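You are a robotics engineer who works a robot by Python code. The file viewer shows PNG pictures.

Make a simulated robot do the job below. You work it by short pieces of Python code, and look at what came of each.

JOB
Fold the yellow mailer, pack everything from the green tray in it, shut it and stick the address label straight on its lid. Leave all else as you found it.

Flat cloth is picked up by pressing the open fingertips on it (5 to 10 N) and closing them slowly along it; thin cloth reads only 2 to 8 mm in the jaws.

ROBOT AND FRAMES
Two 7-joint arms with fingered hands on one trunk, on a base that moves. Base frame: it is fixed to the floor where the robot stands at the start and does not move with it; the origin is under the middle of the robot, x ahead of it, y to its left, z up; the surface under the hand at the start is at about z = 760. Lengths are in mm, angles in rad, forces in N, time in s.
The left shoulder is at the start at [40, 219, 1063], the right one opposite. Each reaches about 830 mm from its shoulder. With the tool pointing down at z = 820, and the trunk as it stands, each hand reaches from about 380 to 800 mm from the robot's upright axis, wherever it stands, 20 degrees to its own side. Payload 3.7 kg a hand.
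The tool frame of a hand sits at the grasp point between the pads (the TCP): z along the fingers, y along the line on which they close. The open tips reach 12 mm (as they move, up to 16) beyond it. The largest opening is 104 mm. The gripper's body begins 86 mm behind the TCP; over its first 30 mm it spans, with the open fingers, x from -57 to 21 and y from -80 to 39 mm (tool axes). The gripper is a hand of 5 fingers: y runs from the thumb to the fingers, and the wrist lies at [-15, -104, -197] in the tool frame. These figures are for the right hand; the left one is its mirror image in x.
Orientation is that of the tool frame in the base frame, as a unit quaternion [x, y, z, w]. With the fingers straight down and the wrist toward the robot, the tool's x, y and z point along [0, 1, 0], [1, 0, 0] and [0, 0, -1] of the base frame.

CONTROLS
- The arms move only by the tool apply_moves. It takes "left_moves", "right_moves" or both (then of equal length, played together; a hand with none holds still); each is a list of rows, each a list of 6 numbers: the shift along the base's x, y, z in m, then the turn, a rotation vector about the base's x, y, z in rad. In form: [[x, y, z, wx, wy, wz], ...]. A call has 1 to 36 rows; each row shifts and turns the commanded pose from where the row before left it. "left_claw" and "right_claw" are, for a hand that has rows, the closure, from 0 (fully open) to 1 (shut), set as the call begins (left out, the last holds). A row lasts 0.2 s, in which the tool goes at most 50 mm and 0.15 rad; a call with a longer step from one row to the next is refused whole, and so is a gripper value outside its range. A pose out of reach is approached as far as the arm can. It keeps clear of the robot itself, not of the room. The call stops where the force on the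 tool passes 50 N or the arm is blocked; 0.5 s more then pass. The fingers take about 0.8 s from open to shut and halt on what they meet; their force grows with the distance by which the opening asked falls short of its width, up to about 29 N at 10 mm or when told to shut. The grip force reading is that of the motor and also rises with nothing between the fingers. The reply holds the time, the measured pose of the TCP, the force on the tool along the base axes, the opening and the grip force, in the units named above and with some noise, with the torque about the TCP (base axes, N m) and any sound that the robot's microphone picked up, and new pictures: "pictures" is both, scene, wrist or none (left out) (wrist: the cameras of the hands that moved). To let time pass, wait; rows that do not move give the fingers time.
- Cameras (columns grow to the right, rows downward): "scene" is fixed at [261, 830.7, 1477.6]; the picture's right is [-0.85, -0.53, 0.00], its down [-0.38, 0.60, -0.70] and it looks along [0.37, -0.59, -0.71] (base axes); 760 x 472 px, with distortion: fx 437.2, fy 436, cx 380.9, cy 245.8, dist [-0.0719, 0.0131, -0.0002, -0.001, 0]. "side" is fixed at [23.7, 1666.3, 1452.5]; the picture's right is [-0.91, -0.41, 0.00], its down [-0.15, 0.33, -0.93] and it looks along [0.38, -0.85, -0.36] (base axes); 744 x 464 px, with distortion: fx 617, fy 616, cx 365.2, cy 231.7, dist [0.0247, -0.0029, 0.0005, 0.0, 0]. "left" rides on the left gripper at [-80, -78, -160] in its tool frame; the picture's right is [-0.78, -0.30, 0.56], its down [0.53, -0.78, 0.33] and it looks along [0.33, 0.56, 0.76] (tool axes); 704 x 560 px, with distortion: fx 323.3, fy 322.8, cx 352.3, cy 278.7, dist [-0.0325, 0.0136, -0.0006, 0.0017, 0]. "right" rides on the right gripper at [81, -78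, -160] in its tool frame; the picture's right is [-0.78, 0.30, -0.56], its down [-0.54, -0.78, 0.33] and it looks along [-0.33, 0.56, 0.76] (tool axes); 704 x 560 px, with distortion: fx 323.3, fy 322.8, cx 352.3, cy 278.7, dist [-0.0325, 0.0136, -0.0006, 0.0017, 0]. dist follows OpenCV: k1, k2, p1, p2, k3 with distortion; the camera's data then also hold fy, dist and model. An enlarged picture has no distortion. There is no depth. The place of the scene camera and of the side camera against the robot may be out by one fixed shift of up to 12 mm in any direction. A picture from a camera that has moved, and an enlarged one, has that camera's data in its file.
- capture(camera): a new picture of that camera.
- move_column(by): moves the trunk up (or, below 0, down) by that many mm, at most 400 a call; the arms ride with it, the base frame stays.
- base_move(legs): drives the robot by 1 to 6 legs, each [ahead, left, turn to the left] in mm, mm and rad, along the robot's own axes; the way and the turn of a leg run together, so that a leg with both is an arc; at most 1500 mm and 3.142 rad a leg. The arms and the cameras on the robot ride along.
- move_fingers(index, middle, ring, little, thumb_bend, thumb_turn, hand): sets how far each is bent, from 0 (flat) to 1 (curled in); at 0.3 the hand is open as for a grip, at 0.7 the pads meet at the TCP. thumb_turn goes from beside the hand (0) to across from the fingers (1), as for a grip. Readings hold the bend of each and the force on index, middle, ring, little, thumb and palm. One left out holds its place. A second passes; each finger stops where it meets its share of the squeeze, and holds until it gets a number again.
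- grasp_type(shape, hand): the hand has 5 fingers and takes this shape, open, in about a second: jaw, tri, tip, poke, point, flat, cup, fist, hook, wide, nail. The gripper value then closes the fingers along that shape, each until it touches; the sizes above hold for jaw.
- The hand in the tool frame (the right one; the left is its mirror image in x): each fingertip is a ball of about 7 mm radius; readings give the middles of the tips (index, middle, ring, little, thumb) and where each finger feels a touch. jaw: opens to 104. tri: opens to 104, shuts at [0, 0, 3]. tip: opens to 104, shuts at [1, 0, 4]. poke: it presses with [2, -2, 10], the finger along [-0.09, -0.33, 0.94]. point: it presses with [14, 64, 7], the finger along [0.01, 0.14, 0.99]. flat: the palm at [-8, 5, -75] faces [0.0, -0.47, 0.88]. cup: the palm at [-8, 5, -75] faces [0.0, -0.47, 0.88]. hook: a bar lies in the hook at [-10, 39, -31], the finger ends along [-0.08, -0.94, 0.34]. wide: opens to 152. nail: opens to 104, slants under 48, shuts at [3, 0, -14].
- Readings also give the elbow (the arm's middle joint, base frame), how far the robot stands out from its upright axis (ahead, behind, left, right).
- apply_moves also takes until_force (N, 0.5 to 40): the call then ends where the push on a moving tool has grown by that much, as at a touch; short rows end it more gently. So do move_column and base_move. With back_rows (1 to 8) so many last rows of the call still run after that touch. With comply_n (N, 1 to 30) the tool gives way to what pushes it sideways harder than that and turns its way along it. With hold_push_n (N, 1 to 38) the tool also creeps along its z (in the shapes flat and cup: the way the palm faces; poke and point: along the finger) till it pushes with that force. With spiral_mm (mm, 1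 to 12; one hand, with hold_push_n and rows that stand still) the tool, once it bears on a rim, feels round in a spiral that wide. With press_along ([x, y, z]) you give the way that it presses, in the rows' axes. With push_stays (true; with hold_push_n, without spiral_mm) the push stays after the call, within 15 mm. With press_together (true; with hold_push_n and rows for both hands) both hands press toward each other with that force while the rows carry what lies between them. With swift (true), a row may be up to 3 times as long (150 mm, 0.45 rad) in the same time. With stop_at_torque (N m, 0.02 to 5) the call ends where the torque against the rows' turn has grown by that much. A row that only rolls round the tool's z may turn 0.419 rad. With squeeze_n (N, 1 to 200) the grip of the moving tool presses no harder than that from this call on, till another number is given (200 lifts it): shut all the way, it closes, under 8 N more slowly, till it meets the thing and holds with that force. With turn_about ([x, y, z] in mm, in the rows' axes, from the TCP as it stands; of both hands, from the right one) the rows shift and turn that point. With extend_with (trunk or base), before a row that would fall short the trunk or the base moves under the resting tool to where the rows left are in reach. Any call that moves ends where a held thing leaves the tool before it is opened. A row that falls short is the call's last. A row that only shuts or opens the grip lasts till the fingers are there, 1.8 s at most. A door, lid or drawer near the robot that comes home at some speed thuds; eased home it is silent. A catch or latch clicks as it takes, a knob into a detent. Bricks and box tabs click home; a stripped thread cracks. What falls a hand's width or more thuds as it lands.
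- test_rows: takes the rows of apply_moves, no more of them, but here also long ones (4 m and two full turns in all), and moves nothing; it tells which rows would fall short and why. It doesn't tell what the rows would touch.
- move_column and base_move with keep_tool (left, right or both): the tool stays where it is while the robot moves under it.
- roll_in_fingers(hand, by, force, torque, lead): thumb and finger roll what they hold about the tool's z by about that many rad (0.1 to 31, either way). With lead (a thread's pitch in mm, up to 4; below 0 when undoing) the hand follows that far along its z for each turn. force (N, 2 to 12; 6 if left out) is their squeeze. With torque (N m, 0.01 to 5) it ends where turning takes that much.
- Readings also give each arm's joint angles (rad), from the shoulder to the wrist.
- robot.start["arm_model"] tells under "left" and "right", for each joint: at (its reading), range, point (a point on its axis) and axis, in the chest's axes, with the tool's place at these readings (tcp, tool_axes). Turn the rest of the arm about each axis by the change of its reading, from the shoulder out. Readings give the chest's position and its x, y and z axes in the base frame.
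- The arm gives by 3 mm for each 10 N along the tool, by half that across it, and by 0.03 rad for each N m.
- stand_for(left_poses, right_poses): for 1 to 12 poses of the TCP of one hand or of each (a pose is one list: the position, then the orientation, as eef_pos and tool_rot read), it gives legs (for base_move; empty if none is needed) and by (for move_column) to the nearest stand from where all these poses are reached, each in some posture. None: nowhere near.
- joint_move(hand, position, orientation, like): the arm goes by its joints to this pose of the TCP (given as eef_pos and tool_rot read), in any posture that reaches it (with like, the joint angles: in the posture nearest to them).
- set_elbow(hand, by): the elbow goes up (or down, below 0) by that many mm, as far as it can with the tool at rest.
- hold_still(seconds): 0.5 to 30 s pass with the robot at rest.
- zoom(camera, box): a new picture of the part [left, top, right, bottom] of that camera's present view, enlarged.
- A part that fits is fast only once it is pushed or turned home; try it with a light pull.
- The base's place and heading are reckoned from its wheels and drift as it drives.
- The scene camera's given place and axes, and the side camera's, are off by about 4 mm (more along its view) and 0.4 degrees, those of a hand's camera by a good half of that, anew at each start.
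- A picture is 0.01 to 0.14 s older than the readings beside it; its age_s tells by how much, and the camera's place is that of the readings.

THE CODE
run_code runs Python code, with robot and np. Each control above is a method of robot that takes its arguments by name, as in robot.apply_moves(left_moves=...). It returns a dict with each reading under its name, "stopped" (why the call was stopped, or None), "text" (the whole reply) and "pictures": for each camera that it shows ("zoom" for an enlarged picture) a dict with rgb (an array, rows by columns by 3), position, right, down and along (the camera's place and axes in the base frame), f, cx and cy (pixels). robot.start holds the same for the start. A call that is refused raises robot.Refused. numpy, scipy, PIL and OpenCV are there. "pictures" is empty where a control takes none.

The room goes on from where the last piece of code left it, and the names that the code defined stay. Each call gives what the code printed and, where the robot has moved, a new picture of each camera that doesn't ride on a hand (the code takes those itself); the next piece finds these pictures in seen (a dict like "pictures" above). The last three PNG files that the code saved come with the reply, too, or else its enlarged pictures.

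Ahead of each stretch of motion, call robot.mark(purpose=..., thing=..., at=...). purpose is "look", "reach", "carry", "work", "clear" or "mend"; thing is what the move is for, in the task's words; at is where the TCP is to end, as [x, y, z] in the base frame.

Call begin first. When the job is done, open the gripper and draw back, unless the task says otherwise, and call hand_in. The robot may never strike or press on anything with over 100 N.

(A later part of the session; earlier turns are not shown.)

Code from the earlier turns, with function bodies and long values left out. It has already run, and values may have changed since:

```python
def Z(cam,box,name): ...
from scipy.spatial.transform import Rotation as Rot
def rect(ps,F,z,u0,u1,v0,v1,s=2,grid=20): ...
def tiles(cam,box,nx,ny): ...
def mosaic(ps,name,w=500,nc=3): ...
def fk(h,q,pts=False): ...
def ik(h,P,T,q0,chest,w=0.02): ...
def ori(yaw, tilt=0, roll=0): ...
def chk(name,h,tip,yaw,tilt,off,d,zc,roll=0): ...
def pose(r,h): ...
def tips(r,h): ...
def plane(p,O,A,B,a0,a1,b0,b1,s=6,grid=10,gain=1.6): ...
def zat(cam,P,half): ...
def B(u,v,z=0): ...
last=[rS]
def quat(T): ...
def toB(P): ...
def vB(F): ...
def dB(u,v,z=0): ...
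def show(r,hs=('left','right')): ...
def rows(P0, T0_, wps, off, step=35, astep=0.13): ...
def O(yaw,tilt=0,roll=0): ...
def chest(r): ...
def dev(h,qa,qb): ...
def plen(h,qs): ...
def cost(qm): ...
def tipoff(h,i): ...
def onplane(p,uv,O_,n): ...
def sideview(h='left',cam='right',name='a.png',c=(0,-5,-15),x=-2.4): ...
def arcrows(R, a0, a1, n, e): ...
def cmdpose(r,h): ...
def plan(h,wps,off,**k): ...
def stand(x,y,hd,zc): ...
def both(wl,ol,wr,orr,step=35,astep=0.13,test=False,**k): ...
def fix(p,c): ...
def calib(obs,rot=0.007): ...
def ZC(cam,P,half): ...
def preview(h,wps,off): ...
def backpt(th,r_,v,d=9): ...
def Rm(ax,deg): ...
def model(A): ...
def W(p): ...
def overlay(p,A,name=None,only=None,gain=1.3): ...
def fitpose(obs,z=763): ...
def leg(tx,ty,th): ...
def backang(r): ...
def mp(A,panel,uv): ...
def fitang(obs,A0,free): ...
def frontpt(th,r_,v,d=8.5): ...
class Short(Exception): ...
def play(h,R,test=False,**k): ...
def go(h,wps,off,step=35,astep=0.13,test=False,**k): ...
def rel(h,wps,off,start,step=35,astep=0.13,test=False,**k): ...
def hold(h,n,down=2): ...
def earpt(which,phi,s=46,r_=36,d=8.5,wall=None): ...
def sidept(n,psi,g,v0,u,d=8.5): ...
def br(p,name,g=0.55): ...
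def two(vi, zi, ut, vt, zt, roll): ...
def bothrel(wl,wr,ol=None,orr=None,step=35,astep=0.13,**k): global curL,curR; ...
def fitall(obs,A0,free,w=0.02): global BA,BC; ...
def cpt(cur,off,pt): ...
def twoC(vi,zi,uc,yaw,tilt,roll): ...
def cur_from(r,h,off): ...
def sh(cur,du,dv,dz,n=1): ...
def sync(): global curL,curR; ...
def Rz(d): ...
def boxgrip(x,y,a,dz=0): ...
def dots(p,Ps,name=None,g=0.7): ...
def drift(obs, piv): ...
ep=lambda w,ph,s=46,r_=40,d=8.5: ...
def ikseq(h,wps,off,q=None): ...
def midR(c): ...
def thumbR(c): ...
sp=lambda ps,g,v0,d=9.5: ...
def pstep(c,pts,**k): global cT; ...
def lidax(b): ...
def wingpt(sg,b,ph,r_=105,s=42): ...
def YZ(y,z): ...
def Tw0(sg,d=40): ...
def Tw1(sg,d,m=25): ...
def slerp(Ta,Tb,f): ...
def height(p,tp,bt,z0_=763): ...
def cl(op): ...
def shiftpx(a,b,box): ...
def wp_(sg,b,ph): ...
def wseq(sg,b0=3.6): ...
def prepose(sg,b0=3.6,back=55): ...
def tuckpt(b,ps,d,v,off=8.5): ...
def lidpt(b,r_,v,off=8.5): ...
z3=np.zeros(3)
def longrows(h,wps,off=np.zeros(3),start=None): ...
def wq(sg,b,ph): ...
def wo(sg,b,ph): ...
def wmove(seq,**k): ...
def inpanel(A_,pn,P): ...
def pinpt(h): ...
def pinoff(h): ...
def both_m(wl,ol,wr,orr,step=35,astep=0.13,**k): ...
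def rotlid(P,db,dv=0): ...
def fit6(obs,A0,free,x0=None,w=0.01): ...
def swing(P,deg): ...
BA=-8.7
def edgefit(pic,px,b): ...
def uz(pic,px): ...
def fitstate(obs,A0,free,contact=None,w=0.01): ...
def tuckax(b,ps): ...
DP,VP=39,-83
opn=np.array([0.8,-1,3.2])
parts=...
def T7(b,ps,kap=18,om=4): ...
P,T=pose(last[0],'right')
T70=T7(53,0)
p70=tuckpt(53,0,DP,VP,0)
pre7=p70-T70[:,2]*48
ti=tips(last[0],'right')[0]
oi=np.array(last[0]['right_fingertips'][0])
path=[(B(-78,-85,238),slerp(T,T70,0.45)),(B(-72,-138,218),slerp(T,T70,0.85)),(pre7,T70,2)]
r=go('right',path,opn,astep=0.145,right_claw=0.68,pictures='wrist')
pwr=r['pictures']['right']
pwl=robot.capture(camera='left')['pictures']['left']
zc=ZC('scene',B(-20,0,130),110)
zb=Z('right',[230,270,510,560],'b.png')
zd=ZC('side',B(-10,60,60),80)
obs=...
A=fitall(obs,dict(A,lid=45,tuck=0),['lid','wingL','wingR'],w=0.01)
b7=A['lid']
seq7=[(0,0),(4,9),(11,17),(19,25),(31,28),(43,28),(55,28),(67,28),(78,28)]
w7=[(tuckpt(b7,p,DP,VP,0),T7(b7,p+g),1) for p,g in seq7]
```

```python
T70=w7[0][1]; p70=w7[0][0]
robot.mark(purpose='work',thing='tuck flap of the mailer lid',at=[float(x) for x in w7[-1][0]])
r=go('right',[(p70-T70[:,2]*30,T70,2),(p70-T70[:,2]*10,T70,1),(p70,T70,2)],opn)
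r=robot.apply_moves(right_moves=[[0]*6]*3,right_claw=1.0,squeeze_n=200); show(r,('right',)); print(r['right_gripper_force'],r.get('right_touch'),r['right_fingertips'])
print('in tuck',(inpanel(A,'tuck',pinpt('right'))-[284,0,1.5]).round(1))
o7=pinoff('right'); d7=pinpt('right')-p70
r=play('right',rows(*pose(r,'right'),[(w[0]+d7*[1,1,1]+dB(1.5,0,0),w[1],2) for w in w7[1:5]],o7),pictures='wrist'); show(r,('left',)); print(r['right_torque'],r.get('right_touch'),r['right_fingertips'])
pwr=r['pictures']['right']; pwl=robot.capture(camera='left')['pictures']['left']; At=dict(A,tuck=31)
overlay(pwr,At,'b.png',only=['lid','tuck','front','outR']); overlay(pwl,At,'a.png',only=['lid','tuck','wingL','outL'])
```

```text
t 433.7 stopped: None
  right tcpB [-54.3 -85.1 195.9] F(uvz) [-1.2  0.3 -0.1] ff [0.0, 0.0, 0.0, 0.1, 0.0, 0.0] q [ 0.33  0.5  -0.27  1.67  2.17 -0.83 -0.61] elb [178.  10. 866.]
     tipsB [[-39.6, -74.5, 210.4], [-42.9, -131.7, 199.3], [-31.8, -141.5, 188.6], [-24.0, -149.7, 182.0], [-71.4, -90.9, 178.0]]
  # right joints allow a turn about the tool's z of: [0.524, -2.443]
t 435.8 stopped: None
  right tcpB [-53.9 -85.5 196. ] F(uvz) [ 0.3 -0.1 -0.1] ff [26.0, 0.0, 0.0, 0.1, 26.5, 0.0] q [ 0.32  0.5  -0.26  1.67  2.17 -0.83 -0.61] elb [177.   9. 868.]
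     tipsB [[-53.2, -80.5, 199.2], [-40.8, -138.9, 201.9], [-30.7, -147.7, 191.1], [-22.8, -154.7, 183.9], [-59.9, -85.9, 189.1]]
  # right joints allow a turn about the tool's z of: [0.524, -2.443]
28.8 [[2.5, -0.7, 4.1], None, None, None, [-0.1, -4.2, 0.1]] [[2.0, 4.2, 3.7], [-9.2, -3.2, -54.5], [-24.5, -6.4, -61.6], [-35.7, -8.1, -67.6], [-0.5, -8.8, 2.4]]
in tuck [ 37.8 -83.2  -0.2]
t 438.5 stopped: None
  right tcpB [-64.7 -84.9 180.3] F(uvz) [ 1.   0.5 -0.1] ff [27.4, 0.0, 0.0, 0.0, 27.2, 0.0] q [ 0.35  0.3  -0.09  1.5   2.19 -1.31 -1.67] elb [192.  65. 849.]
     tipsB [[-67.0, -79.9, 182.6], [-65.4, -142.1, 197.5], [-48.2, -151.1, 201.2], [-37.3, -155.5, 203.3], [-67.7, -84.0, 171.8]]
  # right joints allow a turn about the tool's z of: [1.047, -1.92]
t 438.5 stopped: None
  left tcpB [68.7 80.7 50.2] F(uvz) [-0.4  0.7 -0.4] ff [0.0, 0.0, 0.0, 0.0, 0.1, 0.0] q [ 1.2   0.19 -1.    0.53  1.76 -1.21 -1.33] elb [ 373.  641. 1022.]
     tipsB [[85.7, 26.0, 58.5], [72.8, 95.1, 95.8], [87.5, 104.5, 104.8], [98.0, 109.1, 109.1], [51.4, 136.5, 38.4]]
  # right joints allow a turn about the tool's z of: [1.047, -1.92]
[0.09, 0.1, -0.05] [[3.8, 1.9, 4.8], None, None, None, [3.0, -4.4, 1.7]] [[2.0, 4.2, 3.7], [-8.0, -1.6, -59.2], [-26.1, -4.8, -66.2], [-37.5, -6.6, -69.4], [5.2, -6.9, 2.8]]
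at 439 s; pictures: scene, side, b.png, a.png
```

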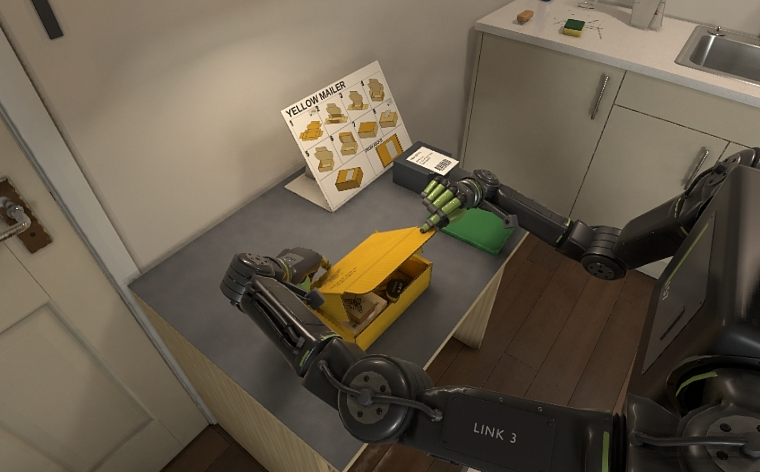

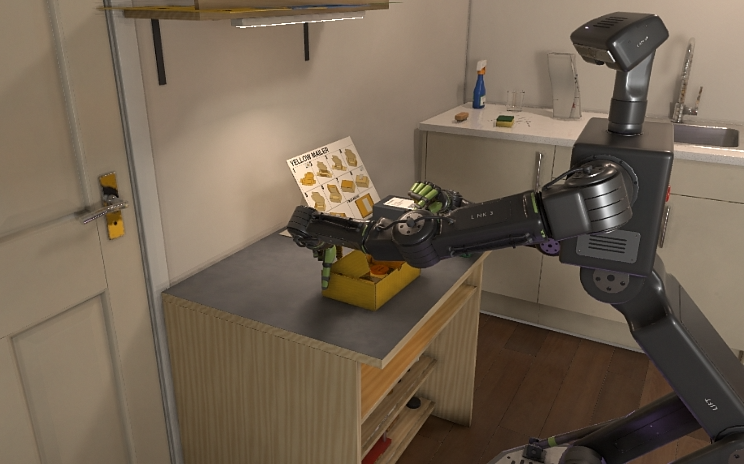

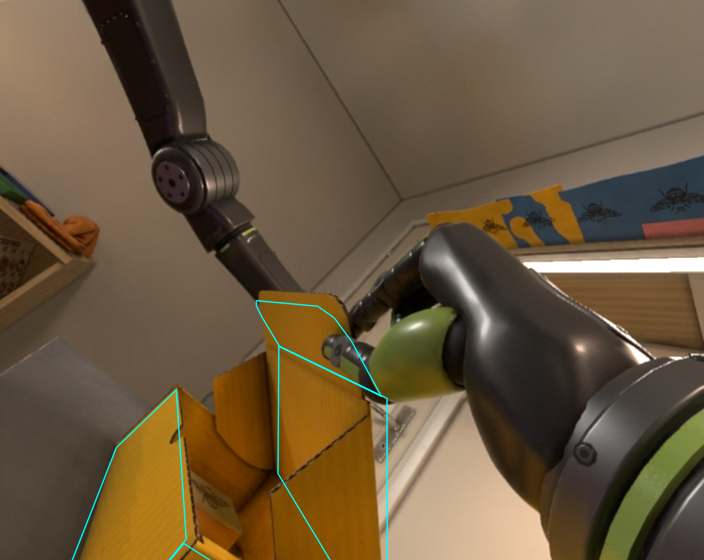

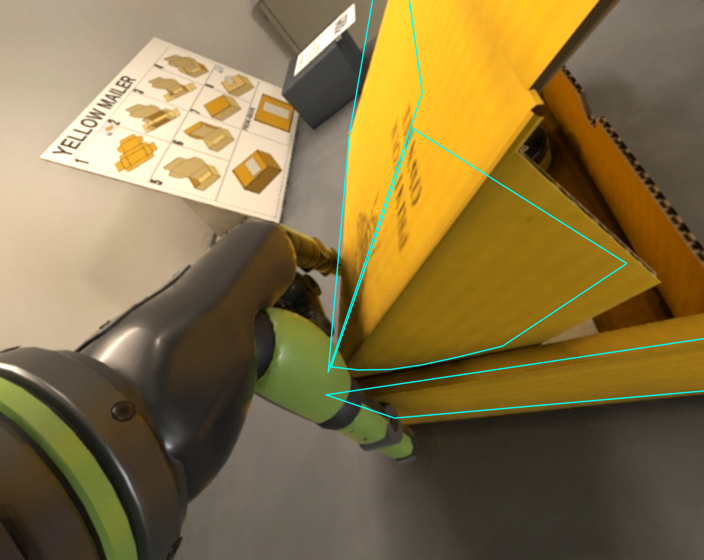

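```python
ofk=np.array([2.3,-1.2,3.0]); LEAD=72
def fk(b,ps,g=LEAD,du=1.5): return (tuckpt(b,ps,36,-82,0)+d7+dB(du,0,0),T7(b,ps+g),1)
wf=[fk(49,10,55,0.5),fk(48,13,64,1),fk(47,18,70),fk(46.5,25),fk(46.5,32),fk(46.5,39)]
wf2=[fk(46.5,p) for p in (46,53,60,67,74,80)]
print(robot.test_rows(right_moves=longrows('right',wf+wf2,ofk))['text'])
for w in (wf[-1],wf2[2],wf2[-1]): print({k:toB(w[0]+w[1]@(np.array(p)-ofk)).round(0).tolist() for k,p in parts.items()})
PL,TL=pose(last[0],'left')
r=both_m([(PL+dB(-2,0,0),TL,2)],z3,[(w[0],w[1],2) for w in wf],ofk,right_claw=0.85,pictures='wrist'); print(r['right_torque'],r.get('right_touch'),r['right_fingertips'])
pwr,pwl=r['pictures']['right'],r['pictures']['left']; At=dict(A,tuck=39)
overlay(pwr,At,'b.png',only=['lid','tuck','front','outR']); overlay(pwl,At,'a.png',only=['lid','tuck','wingL','outL'])
zc=ZC('scene',B(-20,0,130),110); overlay(zc,At,'c.png',only=['lid','tuck','front','outR'],gain=1.5)
```

```text
right hand would fall short: row 12 (row 12: joint 6, 7 at its end (1 is at the shoulder); short by 7.0 mm and 0.14 rad; another posture of the arm reaches the last pose; with extend_with the robot looks for a place from which the rows are in reach)
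right fingertips at the last pose, as now bent (base frame): [[510.0, 298.0, 904.0], [486.0, 240.0, 905.0], [479.0, 232.0, 921.0], [475.0, 227.0, 932.0], [521.0, 292.0, 903.0]]
{'cam': [-77.0, -255.0, 77.0], 'wrist': [-29.0, -305.0, 158.0], 'thIP': [-53.0, -110.0, 166.0], 'thMCP': [-49.0, -145.0, 162.0], 'little': [-78.0, -130.0, 224.0], 'palm': [-87.0, -168.0, 239.0], 'ixPIP': [-104.0, -103.0, 179.0]}
{'cam': [-41.0, -255.0, 65.0], 'wrist': [-25.0, -305.0, 158.0], 'thIP': [-51.0, -110.0, 157.0], 'thMCP': [-45.0, -145.0, 154.0], 'little': [-95.0, -130.0, 202.0], 'palm': [-109.0, -168.0, 213.0], 'ixPIP': [-103.0, -103.0, 151.0]}
{'cam': [-6.0, -255.0, 67.0], 'wrist': [-22.0, -305.0, 159.0], 'thIP': [-46.0, -110.0, 149.0], 'thMCP': [-40.0, -145.0, 149.0], 'little': [-103.0, -130.0, 176.0], 'palm': [-120.0, -168.0, 182.0], 'ixPIP': [-93.0, -103.0, 126.0]}
rows 2 12
t 442.2 stopped: None
  left tcpB [67.9 82.9 48.5] F(uvz) [1.2 0.8 0.1] ff [0.6, 0.1, 0.1, 0.0, 0.6, 0.0] q [ 1.2   0.2  -1.    0.55  1.76 -1.21 -1.33] elb [ 371.  643. 1021.]
     tipsB [[85.0, 28.2, 56.8], [72.1, 97.3, 94.1], [86.7, 106.7, 103.1], [97.2, 111.4, 107.4], [51.3, 138.0, 36.2]]
  right tcpB [-64.9 -85.9 171.7] F(uvz) [-0.5 -1.1 -0.8] ff [9.6, 0.0, 0.1, 0.0, 10.5, 0.1] q [ 0.44  0.27 -0.07  1.4   2.07 -1.63 -2.5 ] elb [215.  75. 862.]
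     tipsB [[-74.4, -78.1, 175.6], [-73.2, -133.9, 180.0], [-66.9, -143.9, 195.4], [-63.5, -150.5, 205.4], [-60.9, -86.9, 157.7]]
  # left joints allow a turn about the tool's z of: [0.0, -2.793]
  # right joints allow a turn about the tool's z of: [2.967, -0.873]
[0.05, 0.27, 0.01] [[7.9, 19.8, -13.0], None, None, None, [5.1, -10.1, -1.8]] [[0.6, 12.2, 4.3], [-7.8, -4.4, -48.5], [-25.1, -7.0, -57.0], [-36.1, -8.1, -62.7], [11.3, -9.2, 1.1]]
at 443 s; pictures: scene, side, b.png, a.png, c.png
```

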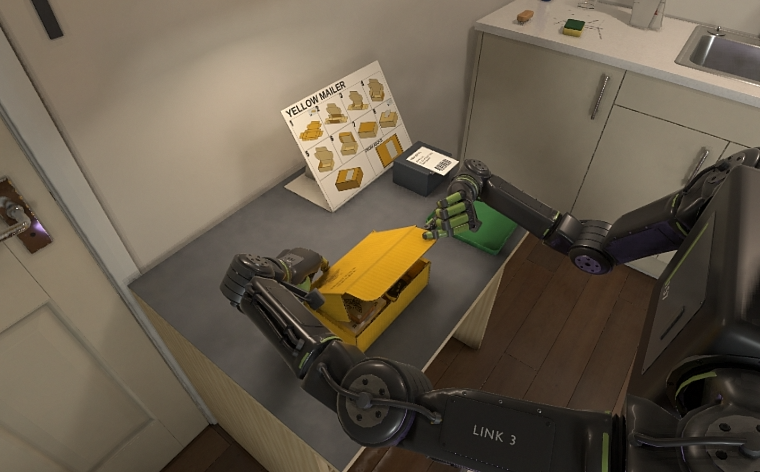

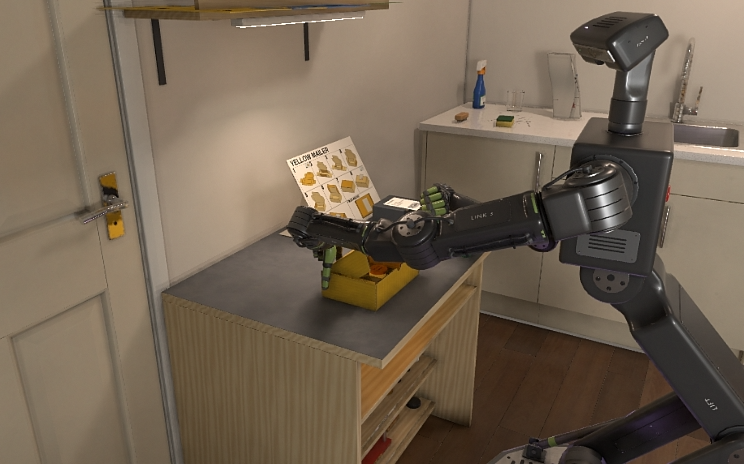

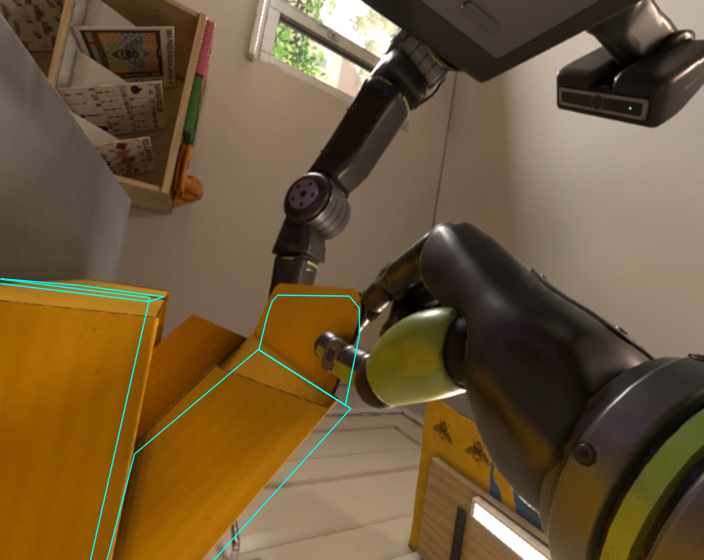

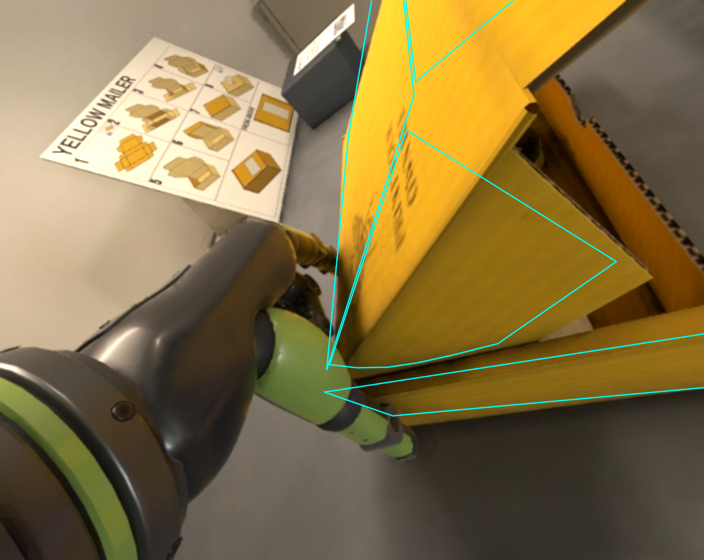

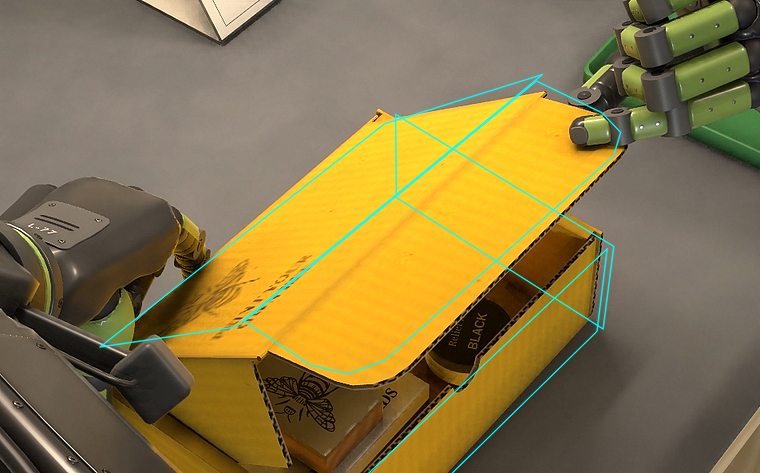

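```python
zc=ZC('scene',B(-20,0,130),110); br(zc,'c.png',0.7); zb=Z('right',[140,260,400,470],'b.png'); br(zb,'b.png',0.7); zd=ZC('side',B(-10,60,60),80); br(zd,'a.png',0.7)
```

```text
at 447 s; pictures: c.png, b.png, a.png
```

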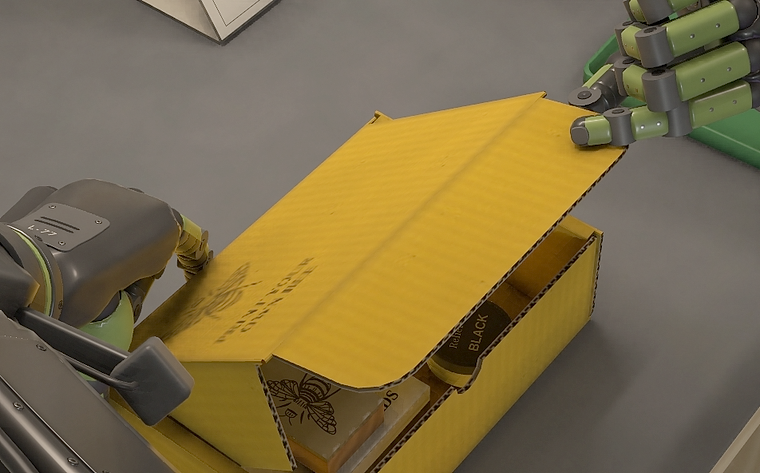

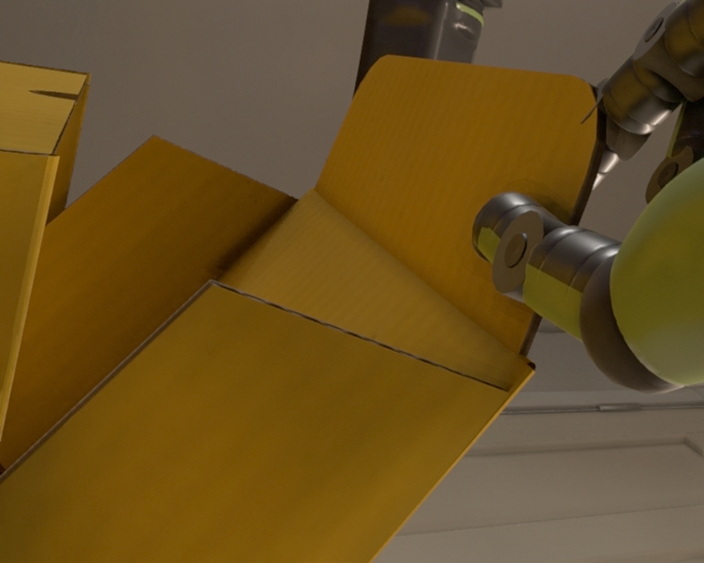

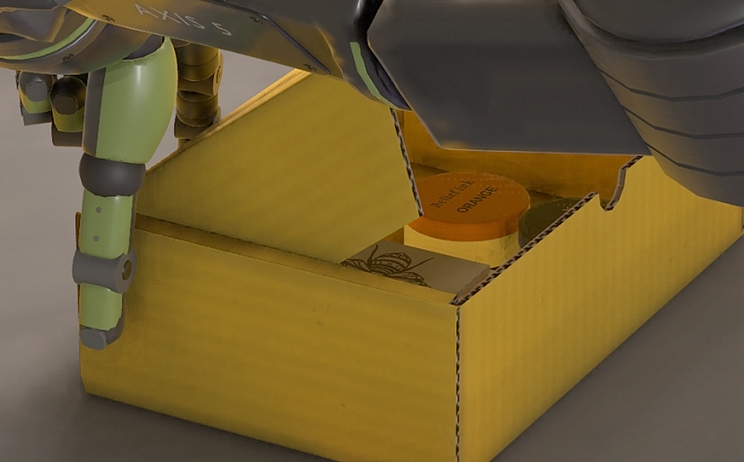

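```python
obs=[(zd,'outL',(-75,182),(454,307),.15),(zd,'wingL',(258,162),(420,217),.15),(zd,'base',(75,116),(83,391),.15),(zc,'lid',(284,102),(260,364),.3),(zc,'lid',(284,-102),(544,94),.3),(zc,'outR',(75,-182),(377,112),.3),(zc,'outR',(-75,-182),(603,233),.3),(zc,'base',(-75,-116),(591,315),.3),(zc,'wingL',(258,162),(293,467),.3),(zc,'tuck',(346,78),(386,387),.15),
(zb,'outL',(-75,182),(90,73),.4),(zb,'outR',(-75,-182),(60,157),.4),(zb,'wingL',(258,162),(154,135),.4),(zb,'wingR',(258,-162),(212,283),.4),(zb,'lid',(284,-102),(531,368),.4),(zb,'tuck',(346,78),(392,55),.2)]
A=fitall(obs,dict(A,lid=53,tuck=22),['lid','wingL','wingR','tuck'],w=0.01)
r=robot.hold_still(seconds=0.5); show(r); print(r['right_torque'],r.get('right_touch'),r['right_fingertips'],r['right_bend'])
t=tips(r,'right'); print([(inpanel(A,'tuck',t[i])-[284,0,1.5]).round(1) for i in (0,4)])
overlay(zb,A,'b.png',gain=1.6,only=['lid','tuck','wingR','front']); overlay(zc,A,'c.png',gain=1.5,only=['lid','tuck','front','outR'])
```

```text
BC [584.1 374.1 760. ] BA -5.2 moved uv -1.2 4.9 turn 3.6
{'back': 90, 'lid': 50.6, 'front': 90, 'efL': 90, 'ebL': 90, 'outL': 90, 'topL': 90, 'inL': 90, 'efR': 90, 'ebR': 90, 'outR': 90, 'topR': 90, 'inR': 90, 'wingL': 87.2, 'wingR': 85.1, 'tuck': 26.6} res [  1.   1.   1.  -1.   0.   1.  -0.  -2.  -2.  -0.  -0.   2.   0.   2.
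   1.   2.   0.   1.   3.  -2.  -6.  -2. -14.  -6.  -1.   1.  -1.   0.
  -4.   4.  -2.   2.]
t 449.2 stopped: None
  left tcpB [73.7 73.8 48.6] F(uvz) [0.4 2.3 0.6] ff [0.2, 0.0, 0.1, 0.0, 2.2, 0.0] q [ 1.2   0.2  -1.    0.55  1.76 -1.21 -1.33] elb [ 371.  643. 1021.]
     tipsB [[86.1, 23.4, 54.7], [78.8, 87.8, 94.2], [94.0, 96.3, 103.2], [104.8, 100.3, 107.5], [60.7, 129.8, 36.3]]
  right tcpB [-69.3 -86.9 171.8] F(uvz) [-1.4 -1.3 -0.7] ff [8.8, 0.0, 0.0, 0.0, 9.5, 0.0] q [ 0.44  0.27 -0.07  1.4   2.07 -1.63 -2.5 ] elb [215.  75. 862.]
     tipsB [[-78.1, -79.1, 175.3], [-80.7, -134.2, 180.0], [-74.6, -144.4, 196.1], [-71.5, -151.7, 205.0], [-64.0, -87.8, 157.7]]
[0.04, 0.28, 0.02] [[6.8, 20.7, -13.0], None, None, None, [5.0, -10.7, -1.4]] [[0.8, 11.6, 3.8], [-7.8, -4.4, -48.5], [-25.9, -7.1, -56.6], [-36.0, -8.9, -62.7], [10.9, -10.3, 1.9]] [0.66, 0.94, 0.96, 0.97, 0.65, 0.96]
[array([ 44.2, -79.1,  -5.5]), array([ 26.6, -87.8,   8.5])]
at 449 s; pictures: scene, side, b.png, c.png
```

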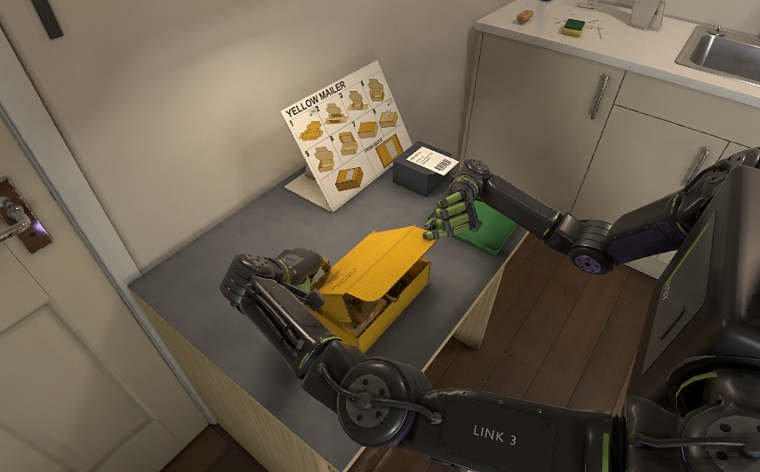

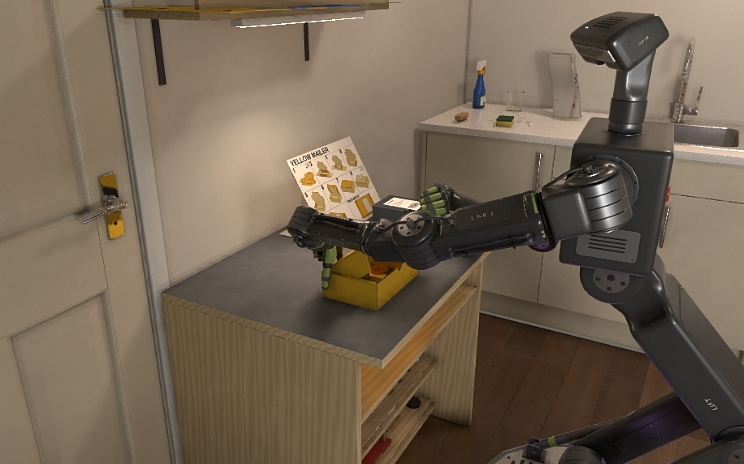

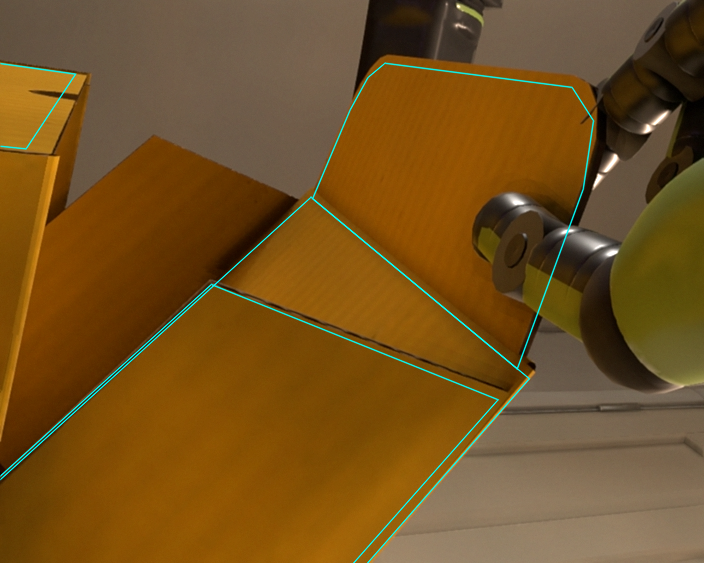

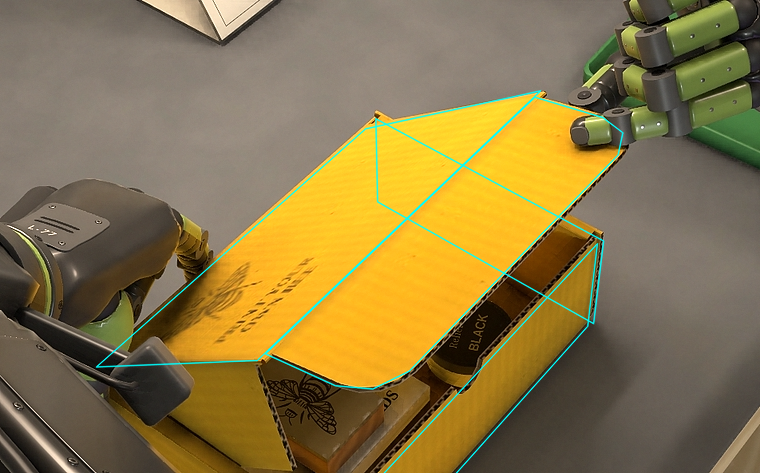

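```python
def tuckT(b,ps):
    t,no=tuckax(b,ps); return tuckpt(b,ps,0,0,0), Rz(BA)@np.c_[t,[0,1.,0],np.cross(t,[0,1.,0])]
def follow(P,T,s0,s1,dv=0):
    c0,F0=tuckT(*s0); c1,F1=tuckT(*s1); M=F1@F0.T; return (c1+M@(P-c0)+dB(0,dv,0),M@T,1)
P,T=pose(last[0],'right'); s0=(50.6,26.6)
for dtot in (33,38,43):
    w=[follow(P,T,s0,(50.6-7*f,26.6+(dtot+7)*f),2*f) for f in np.linspace(0,1,9)[1:]]
    print(dtot,robot.test_rows(right_moves=rows(P,T,w,z3))['text'][:200]); print({k:toB(w[-1][0]+w[-1][1]@np.array(p)).round(0).tolist() for k,p in parts.items()})
```

```text
33 every row is in reach
right fingertips at the last pose, as now bent (base frame): [[509.0, 304.0, 923.0], [499.0, 249.0, 926.0], [495.0, 241.0, 942.0], [492.0, 233.0, 952.0], [530.0, 294.0, 916.0]]
{'cam': [-26.0, -254.0, 72.0], 'wrist': [-33.0, -307.0, 164.0], 'thIP': [-47.0, -111.0, 165.0], 'thMCP': [-43.0, -146.0, 162.0], 'little': [-101.0, -129.0, 199.0], 'palm': [-119.0, -167.0, 205.0], 'ixPIP': [-97.0, -100.0, 148.0]}
38 right hand would fall short: row 8 (row 8: joint 6, 7 at its end (1 is at the shoulder); short by 5.0 mm and 0.087 rad; another posture of the arm reaches the last pose; with extend_with the robot loo
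{'cam': [-18.0, -254.0, 72.0], 'wrist': [-32.0, -307.0, 163.0], 'thIP': [-46.0, -111.0, 163.0], 'thMCP': [-42.0, -146.0, 160.0], 'little': [-103.0, -129.0, 192.0], 'palm': [-121.0, -167.0, 197.0], 'ixPIP': [-94.0, -100.0, 142.0]}
43 right hand would fall short: row 7, 8 (row 7: joint 6, 7 at its end (1 is at the shoulder); short by 3.0 mm and 0.087 rad; another posture of the arm reaches the last pose; with extend_with the robot 
{'cam': [-9.0, -254.0, 73.0], 'wrist': [-31.0, -307.0, 162.0], 'thIP': [-45.0, -111.0, 161.0], 'thMCP': [-41.0, -146.0, 159.0], 'little': [-104.0, -129.0, 185.0], 'palm': [-123.0, -167.0, 188.0], 'ixPIP': [-91.0, -100.0, 136.0]}
at 452 s; pictures: scene, side
```

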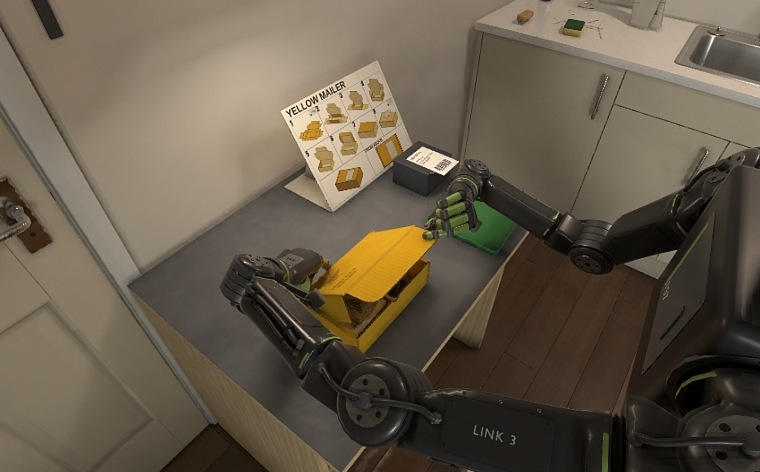

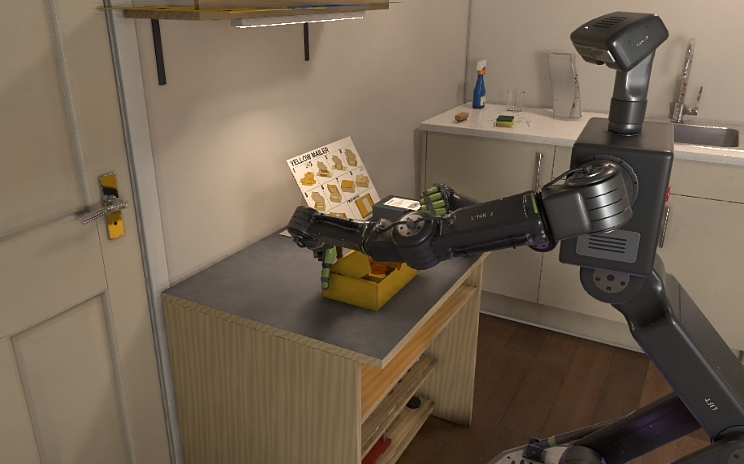

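```python
w=[follow(P,T,s0,(50.6-7*f,26.6+39*f),2*f) for f in np.linspace(0,1,11)[1:]]
r=play('right',rows(P,T,w,z3),pictures='wrist'); show(r,('left',)); print(r['right_torque'],r.get('right_touch'),r['right_fingertips'])
At=dict(A,lid=43.6,tuck=65.6)
zc=ZC('scene',B(-20,0,130),110); overlay(zc,At,'c.png',gain=1.5,only=['lid','tuck','front','outR']); pwr=r['pictures']['right']; overlay(pwr,At,'b.png',only=['lid','tuck','wingR','front'])
pwl=robot.capture(camera='left')['pictures']['left']; overlay(pwl,At,'a.png',only=['lid','tuck','wingL','outL'])
```

```text
t 456.4 stopped: None
  right tcpB [-58.4 -85.4 164.6] F(uvz) [-1.3 -1.3  0. ] ff [7.7, 0.0, 0.1, 0.0, 7.9, 0.0] q [ 0.51  0.08  0.18  1.35  1.71 -1.94 -3.  ] elb [243. 130. 864.]
     tipsB [[-69.2, -78.1, 162.3], [-72.5, -132.6, 165.5], [-76.0, -142.8, 182.4], [-78.2, -150.1, 191.6], [-46.7, -86.4, 156.8]]
  # right joints allow a turn about the tool's z of: [1.571, 0.0]
t 456.4 stopped: None
  left tcpB [73.9 73.4 49.7] F(uvz) [2.1 1.3 0. ] ff [2.2, 0.1, 0.0, 0.0, 2.3, 0.1] q [ 1.2   0.2  -1.    0.55  1.76 -1.21 -1.33] elb [ 370.  641. 1021.]
     tipsB [[86.1, 21.6, 56.1], [78.9, 87.5, 95.3], [94.1, 96.1, 104.3], [104.8, 100.0, 108.5], [60.7, 129.4, 37.3]]
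  # right joints allow a turn about the tool's z of: [1.571, 0.0]
[0.03, 0.24, 0.06] [[6.9, 21.5, -13.5], None, None, None, [3.3, -10.0, -0.3]] [[1.1, 12.9, 2.7], [-7.8, -4.4, -48.5], [-25.9, -7.1, -56.6], [-36.0, -8.9, -62.7], [9.6, -10.2, 2.0]]
at 458 s; pictures: scene, side, c.png, b.png, a.png
```

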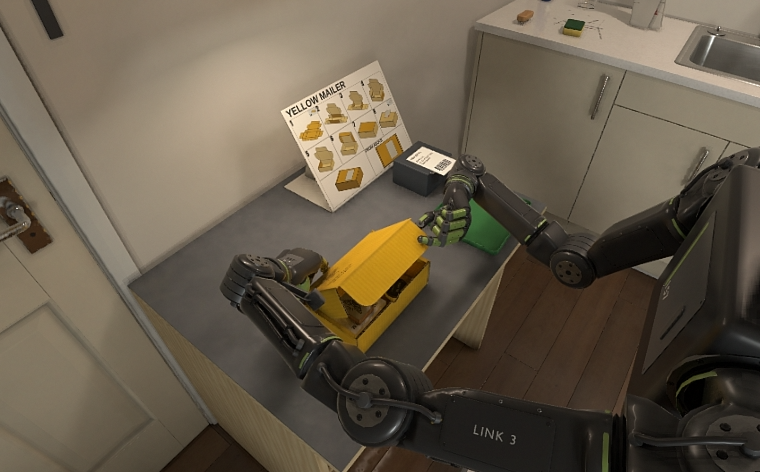

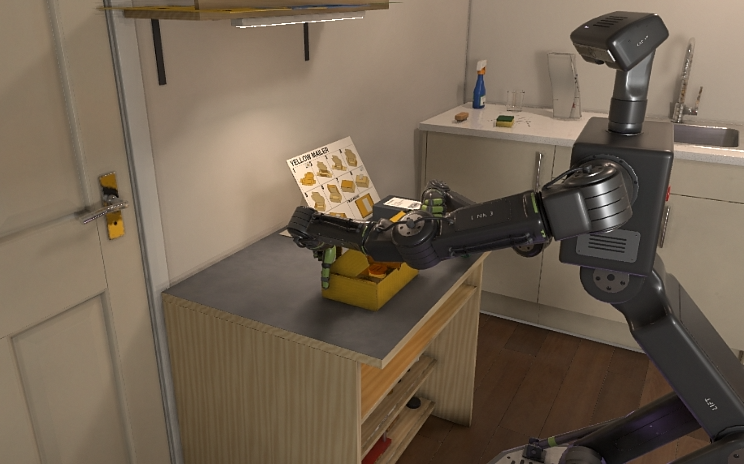

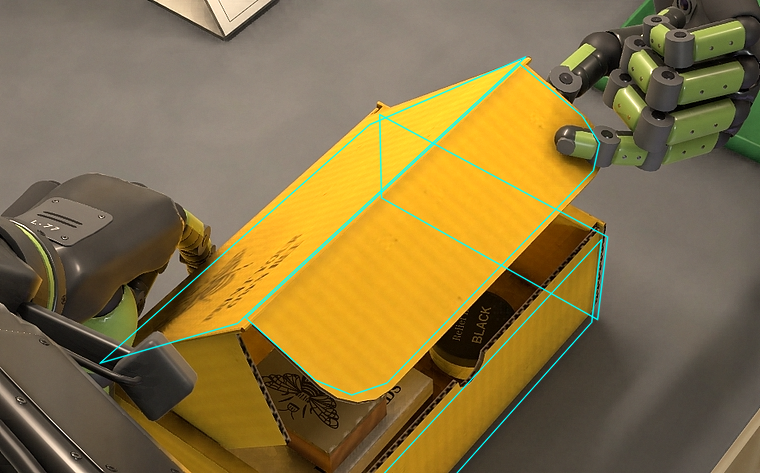

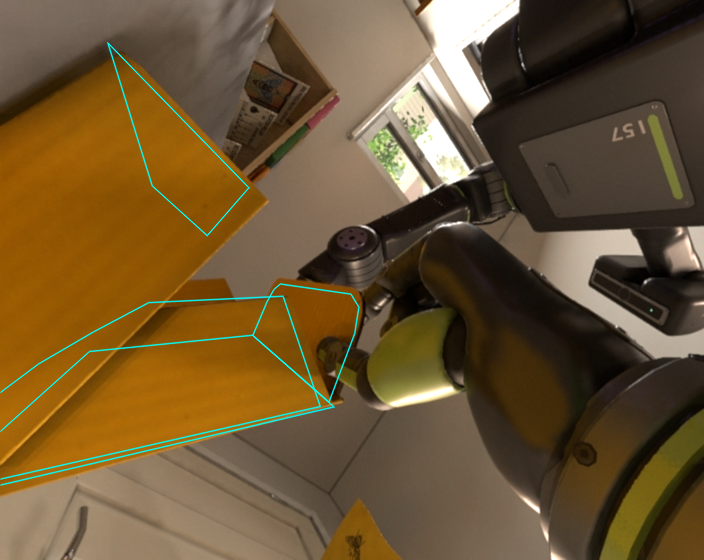

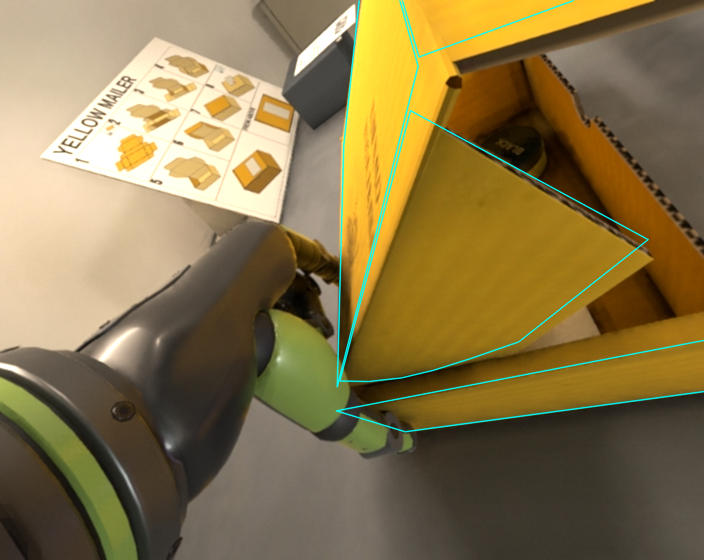

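```python
P,T=pose(last[0],'right'); s1=(45,66); cI=np.array([4,8,-3.]); pc=P+T@cI
def stepw(b,ps,extra,ax=None,ang=0):
    w=follow(pc,T,s1,(b,ps)); Tn=Rot.from_rotvec(dB(0,-1,0)*np.radians(extra)).as_matrix()@T
    if ax is not None: Tn=Rot.from_rotvec(dB(*ax)*np.radians(ang)).as_matrix()@Tn
    return (w[0],Tn,1)
for extra in (0,5,10):
    for ax,ang in ((None,0),((0,0,1),8),((0,0,1),-8),((1,0,0),8),((1,0,0),-8)):
        w=stepw(39.5,81,extra,ax,ang); t=robot.test_rows(right_moves=rows(P,T,[(w[0],w[1],4)],cI))['text']
        print(extra,ax,ang,t.split('\n')[0][:130])
```

```text
0 None 0 every row is in reach
0 (0, 0, 1) 8 right hand would fall short: row 2 (row 2: joint 6, 7 at its end (1 is at the shoulder); short by 4.0 mm and 0.035 rad; another po
0 (0, 0, 1) -8 every row is in reach
0 (1, 0, 0) 8 right hand would fall short: row 2, 3 (row 2: joint 6, 7 at its end (1 is at the shoulder); short by 4.0 mm and 0.035 rad; another
0 (1, 0, 0) -8 every row is in reach
5 None 0 right hand would fall short: row 2, 3 (row 2: joint 6, 7 at its end (1 is at the shoulder); short by 4.0 mm and 0.017 rad; another
5 (0, 0, 1) 8 right hand would fall short: row 4 (row 4: joint 6, 7 at its end (1 is at the shoulder); short by 3.0 mm and 0.035 rad; another po
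5 (0, 0, 1) -8 right hand would fall short: row 4 (row 4: joint 6, 7 at its end (1 is at the shoulder); short by 4.0 mm and 0.052 rad; another po
5 (1, 0, 0) 8 right hand would fall short: row 2, 3, 4 (row 2: joint 6, 7 at its end (1 is at the shoulder); short by 4.0 mm and 0.035 rad; anot
5 (1, 0, 0) -8 every row is in reach
10 None 0 right hand would fall short: row 2, 4 (row 2: joint 6, 7 at its end (1 is at the shoulder); short by 3.0 mm and 0.035 rad; another
10 (0, 0, 1) 8 right hand would fall short: row 2, 3, 4 (row 2: joint 6, 7 at its end (1 is at the shoulder); short by 3.0 mm and 0.052 rad; anot
10 (0, 0, 1) -8 right hand would fall short: row 2, 3, 4 (row 2: joint 6, 7 at its end (1 is at the shoulder); short by 3.0 mm and 0.052 rad; anot
10 (1, 0, 0) 8 right hand would fall short: row 2, 3, 4 (row 2: joint 6, 7 at its end (1 is at the shoulder); short by 3.0 mm and 0.052 rad; anot
10 (1, 0, 0) -8 every row is in reach
at 462 s; pictures: scene, side
```

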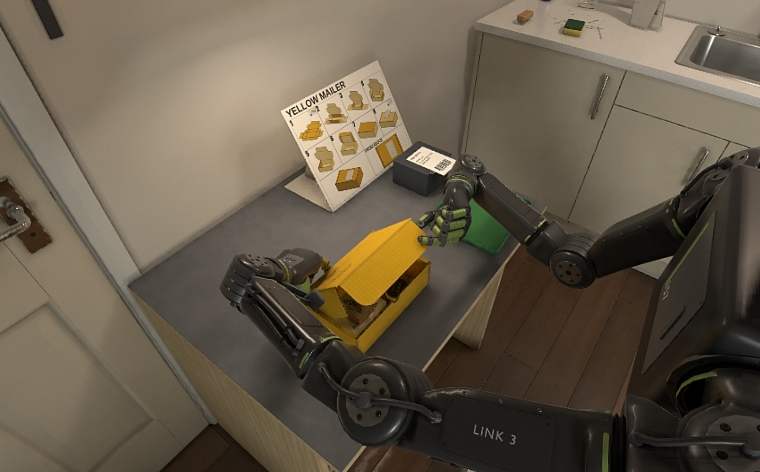

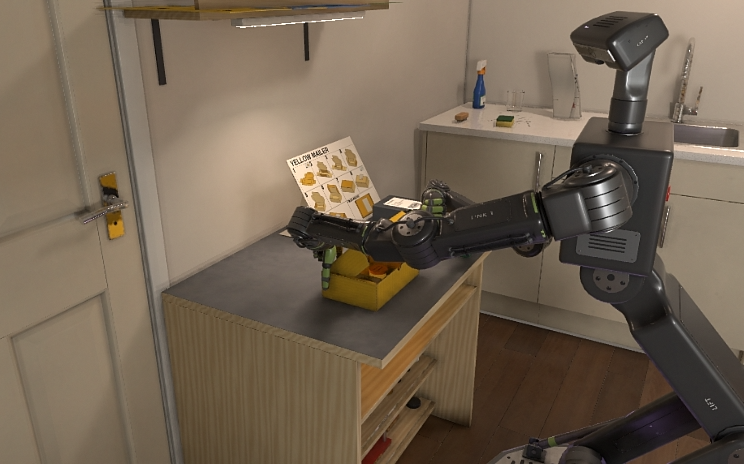

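```python
w=stepw(40,83,10,(1,0,0),-8)
r=play('right',rows(P,T,[(w[0]+dB(0,1.5,0),w[1],6)],cI),pictures='wrist'); show(r,('left',)); print(r['right_torque'],r.get('right_touch'),r['right_fingertips'])
At=dict(A,lid=40,tuck=83)
zc=ZC('scene',B(-20,0,130),110); overlay(zc,At,'c.png',gain=1.5,only=['lid','tuck','front','outR']); pwr=r['pictures']['right']; overlay(pwr,At,'b.png',only=['lid','tuck','wingR','front'])
pwl=robot.capture(camera='left')['pictures']['left']; overlay(pwl,At,'a.png',only=['lid','tuck','wingL','outL'])
```

```text
6 right hand would fall short: row 4 (row 4: joint 6, 7 at its end (1 is at the shoulder); short by 4.0 mm and 0.035 rad; another posture of the arm reaches the last pose; with extend_with the robot looks for a place from which the rows are in reach)
right fingertips at the last pose, as now bent (base frame): [[519.0, 304.0, 922.0], [510.0, 251.0, 933.0], [504.0, 244.0, 949.0], [499.0, 238.0, 960.0], [542.0, 293.0, 923.0]]
Traceback (most recent call last):
  File "code213", line 2, in <module>
    r=play('right',rows(P,T,[(w[0]+dB(0,1.5,0),w[1],6)],cI),pictures='wrist'); show(r,('left',)); print(r['right_torque'],r.get('right_touch'),r['right_fingertips'])
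  File "code61", line 7, in play
    if not test: raise Short('not run')
                 ^^^^^^^^^^^^^^^^^^^^^^
Short: not run
at 464 s; pictures: scene, side
```

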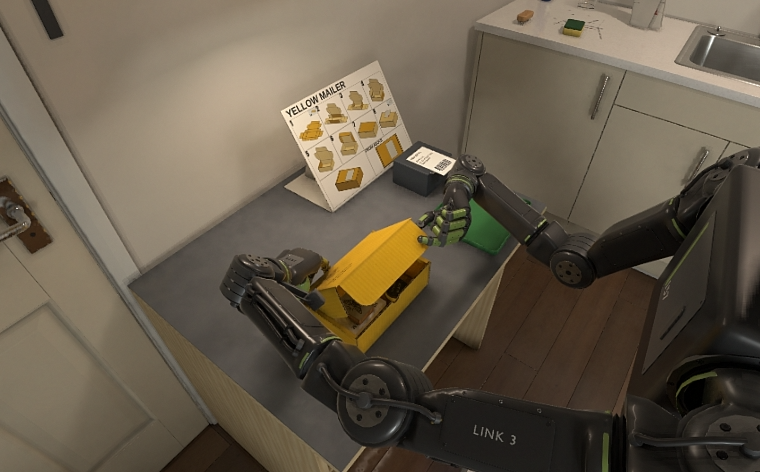

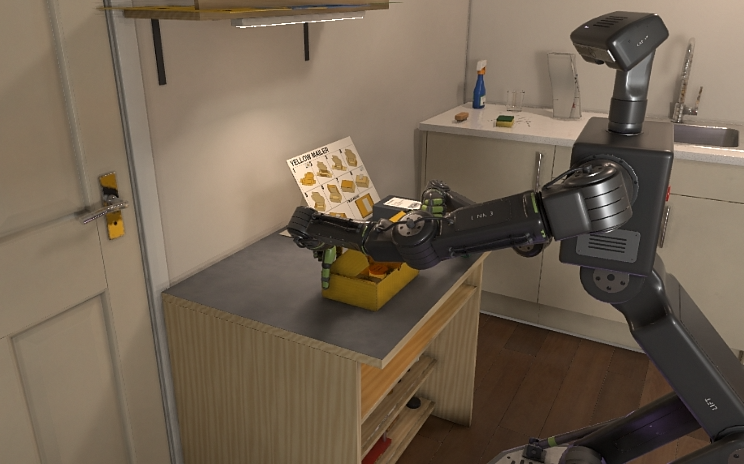

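```python
for extra,ang in ((7,-8),(5,-8),(3,-7),(0,-3)):
    w=stepw(40,83,extra,(1,0,0),ang); R=rows(P,T,[(w[0]+dB(0,1.5,0),w[1],5)],cI)
    if 'every row is in reach' in robot.test_rows(right_moves=R)['text']: break
print(extra,ang)
r=play('right',R,pictures='wrist'); show(r,('left',)); print(r['right_torque'],r.get('right_touch'),r['right_fingertips'])
At=dict(A,lid=40,tuck=83)
zc=ZC('scene',B(-20,0,130),110); overlay(zc,At,'c.png',gain=1.5,only=['lid','tuck','front','outR']); pwr=r['pictures']['right']; overlay(pwr,At,'b.png',only=['lid','tuck','wingR','front'])
pwl=robot.capture(camera='left')['pictures']['left']; overlay(pwl,At,'a.png',only=['lid','tuck','wingL','outL'])
```

```text
3 -7
t 468.0 stopped: None
  right tcpB [-47.7 -82.9 168.1] F(uvz) [-3.5 -3.7  0. ] ff [7.7, 0.0, 0.0, 0.0, 7.3, 0.0] q [ 0.56  0.13  0.1   1.35  1.66 -1.92 -3.  ] elb [255. 117. 872.]
     tipsB [[-60.1, -73.5, 165.5], [-61.8, -129.8, 174.0], [-66.0, -138.0, 191.7], [-68.7, -144.1, 201.6], [-35.3, -85.4, 163.9]]
  # right joints allow a turn about the tool's z of: [1.92, 0.0]
t 468.0 stopped: None
  left tcpB [74.2 73.7 49.3] F(uvz) [ 2.8  3.1 -0.2] ff [2.1, 0.0, 0.0, 0.1, 2.5, 0.1] q [ 1.2   0.2  -1.    0.55  1.76 -1.21 -1.33] elb [ 369.  644. 1023.]
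     tipsB [[86.8, 25.1, 54.3], [79.2, 87.8, 95.0], [94.3, 96.3, 103.9], [105.1, 100.3, 108.2], [59.9, 130.2, 38.1]]
  # right joints allow a turn about the tool's z of: [1.92, 0.0]
[0.12, 0.15, 0.04] [[5.8, 12.6, 4.4], None, None, None, [0.5, -13.4, -4.4]] [[-0.4, 15.1, 4.5], [-7.8, -4.4, -48.5], [-25.9, -7.1, -56.6], [-36.0, -8.9, -62.7], [6.9, -11.3, 1.6]]
at 469 s; pictures: scene, side, c.png, b.png, a.png
```

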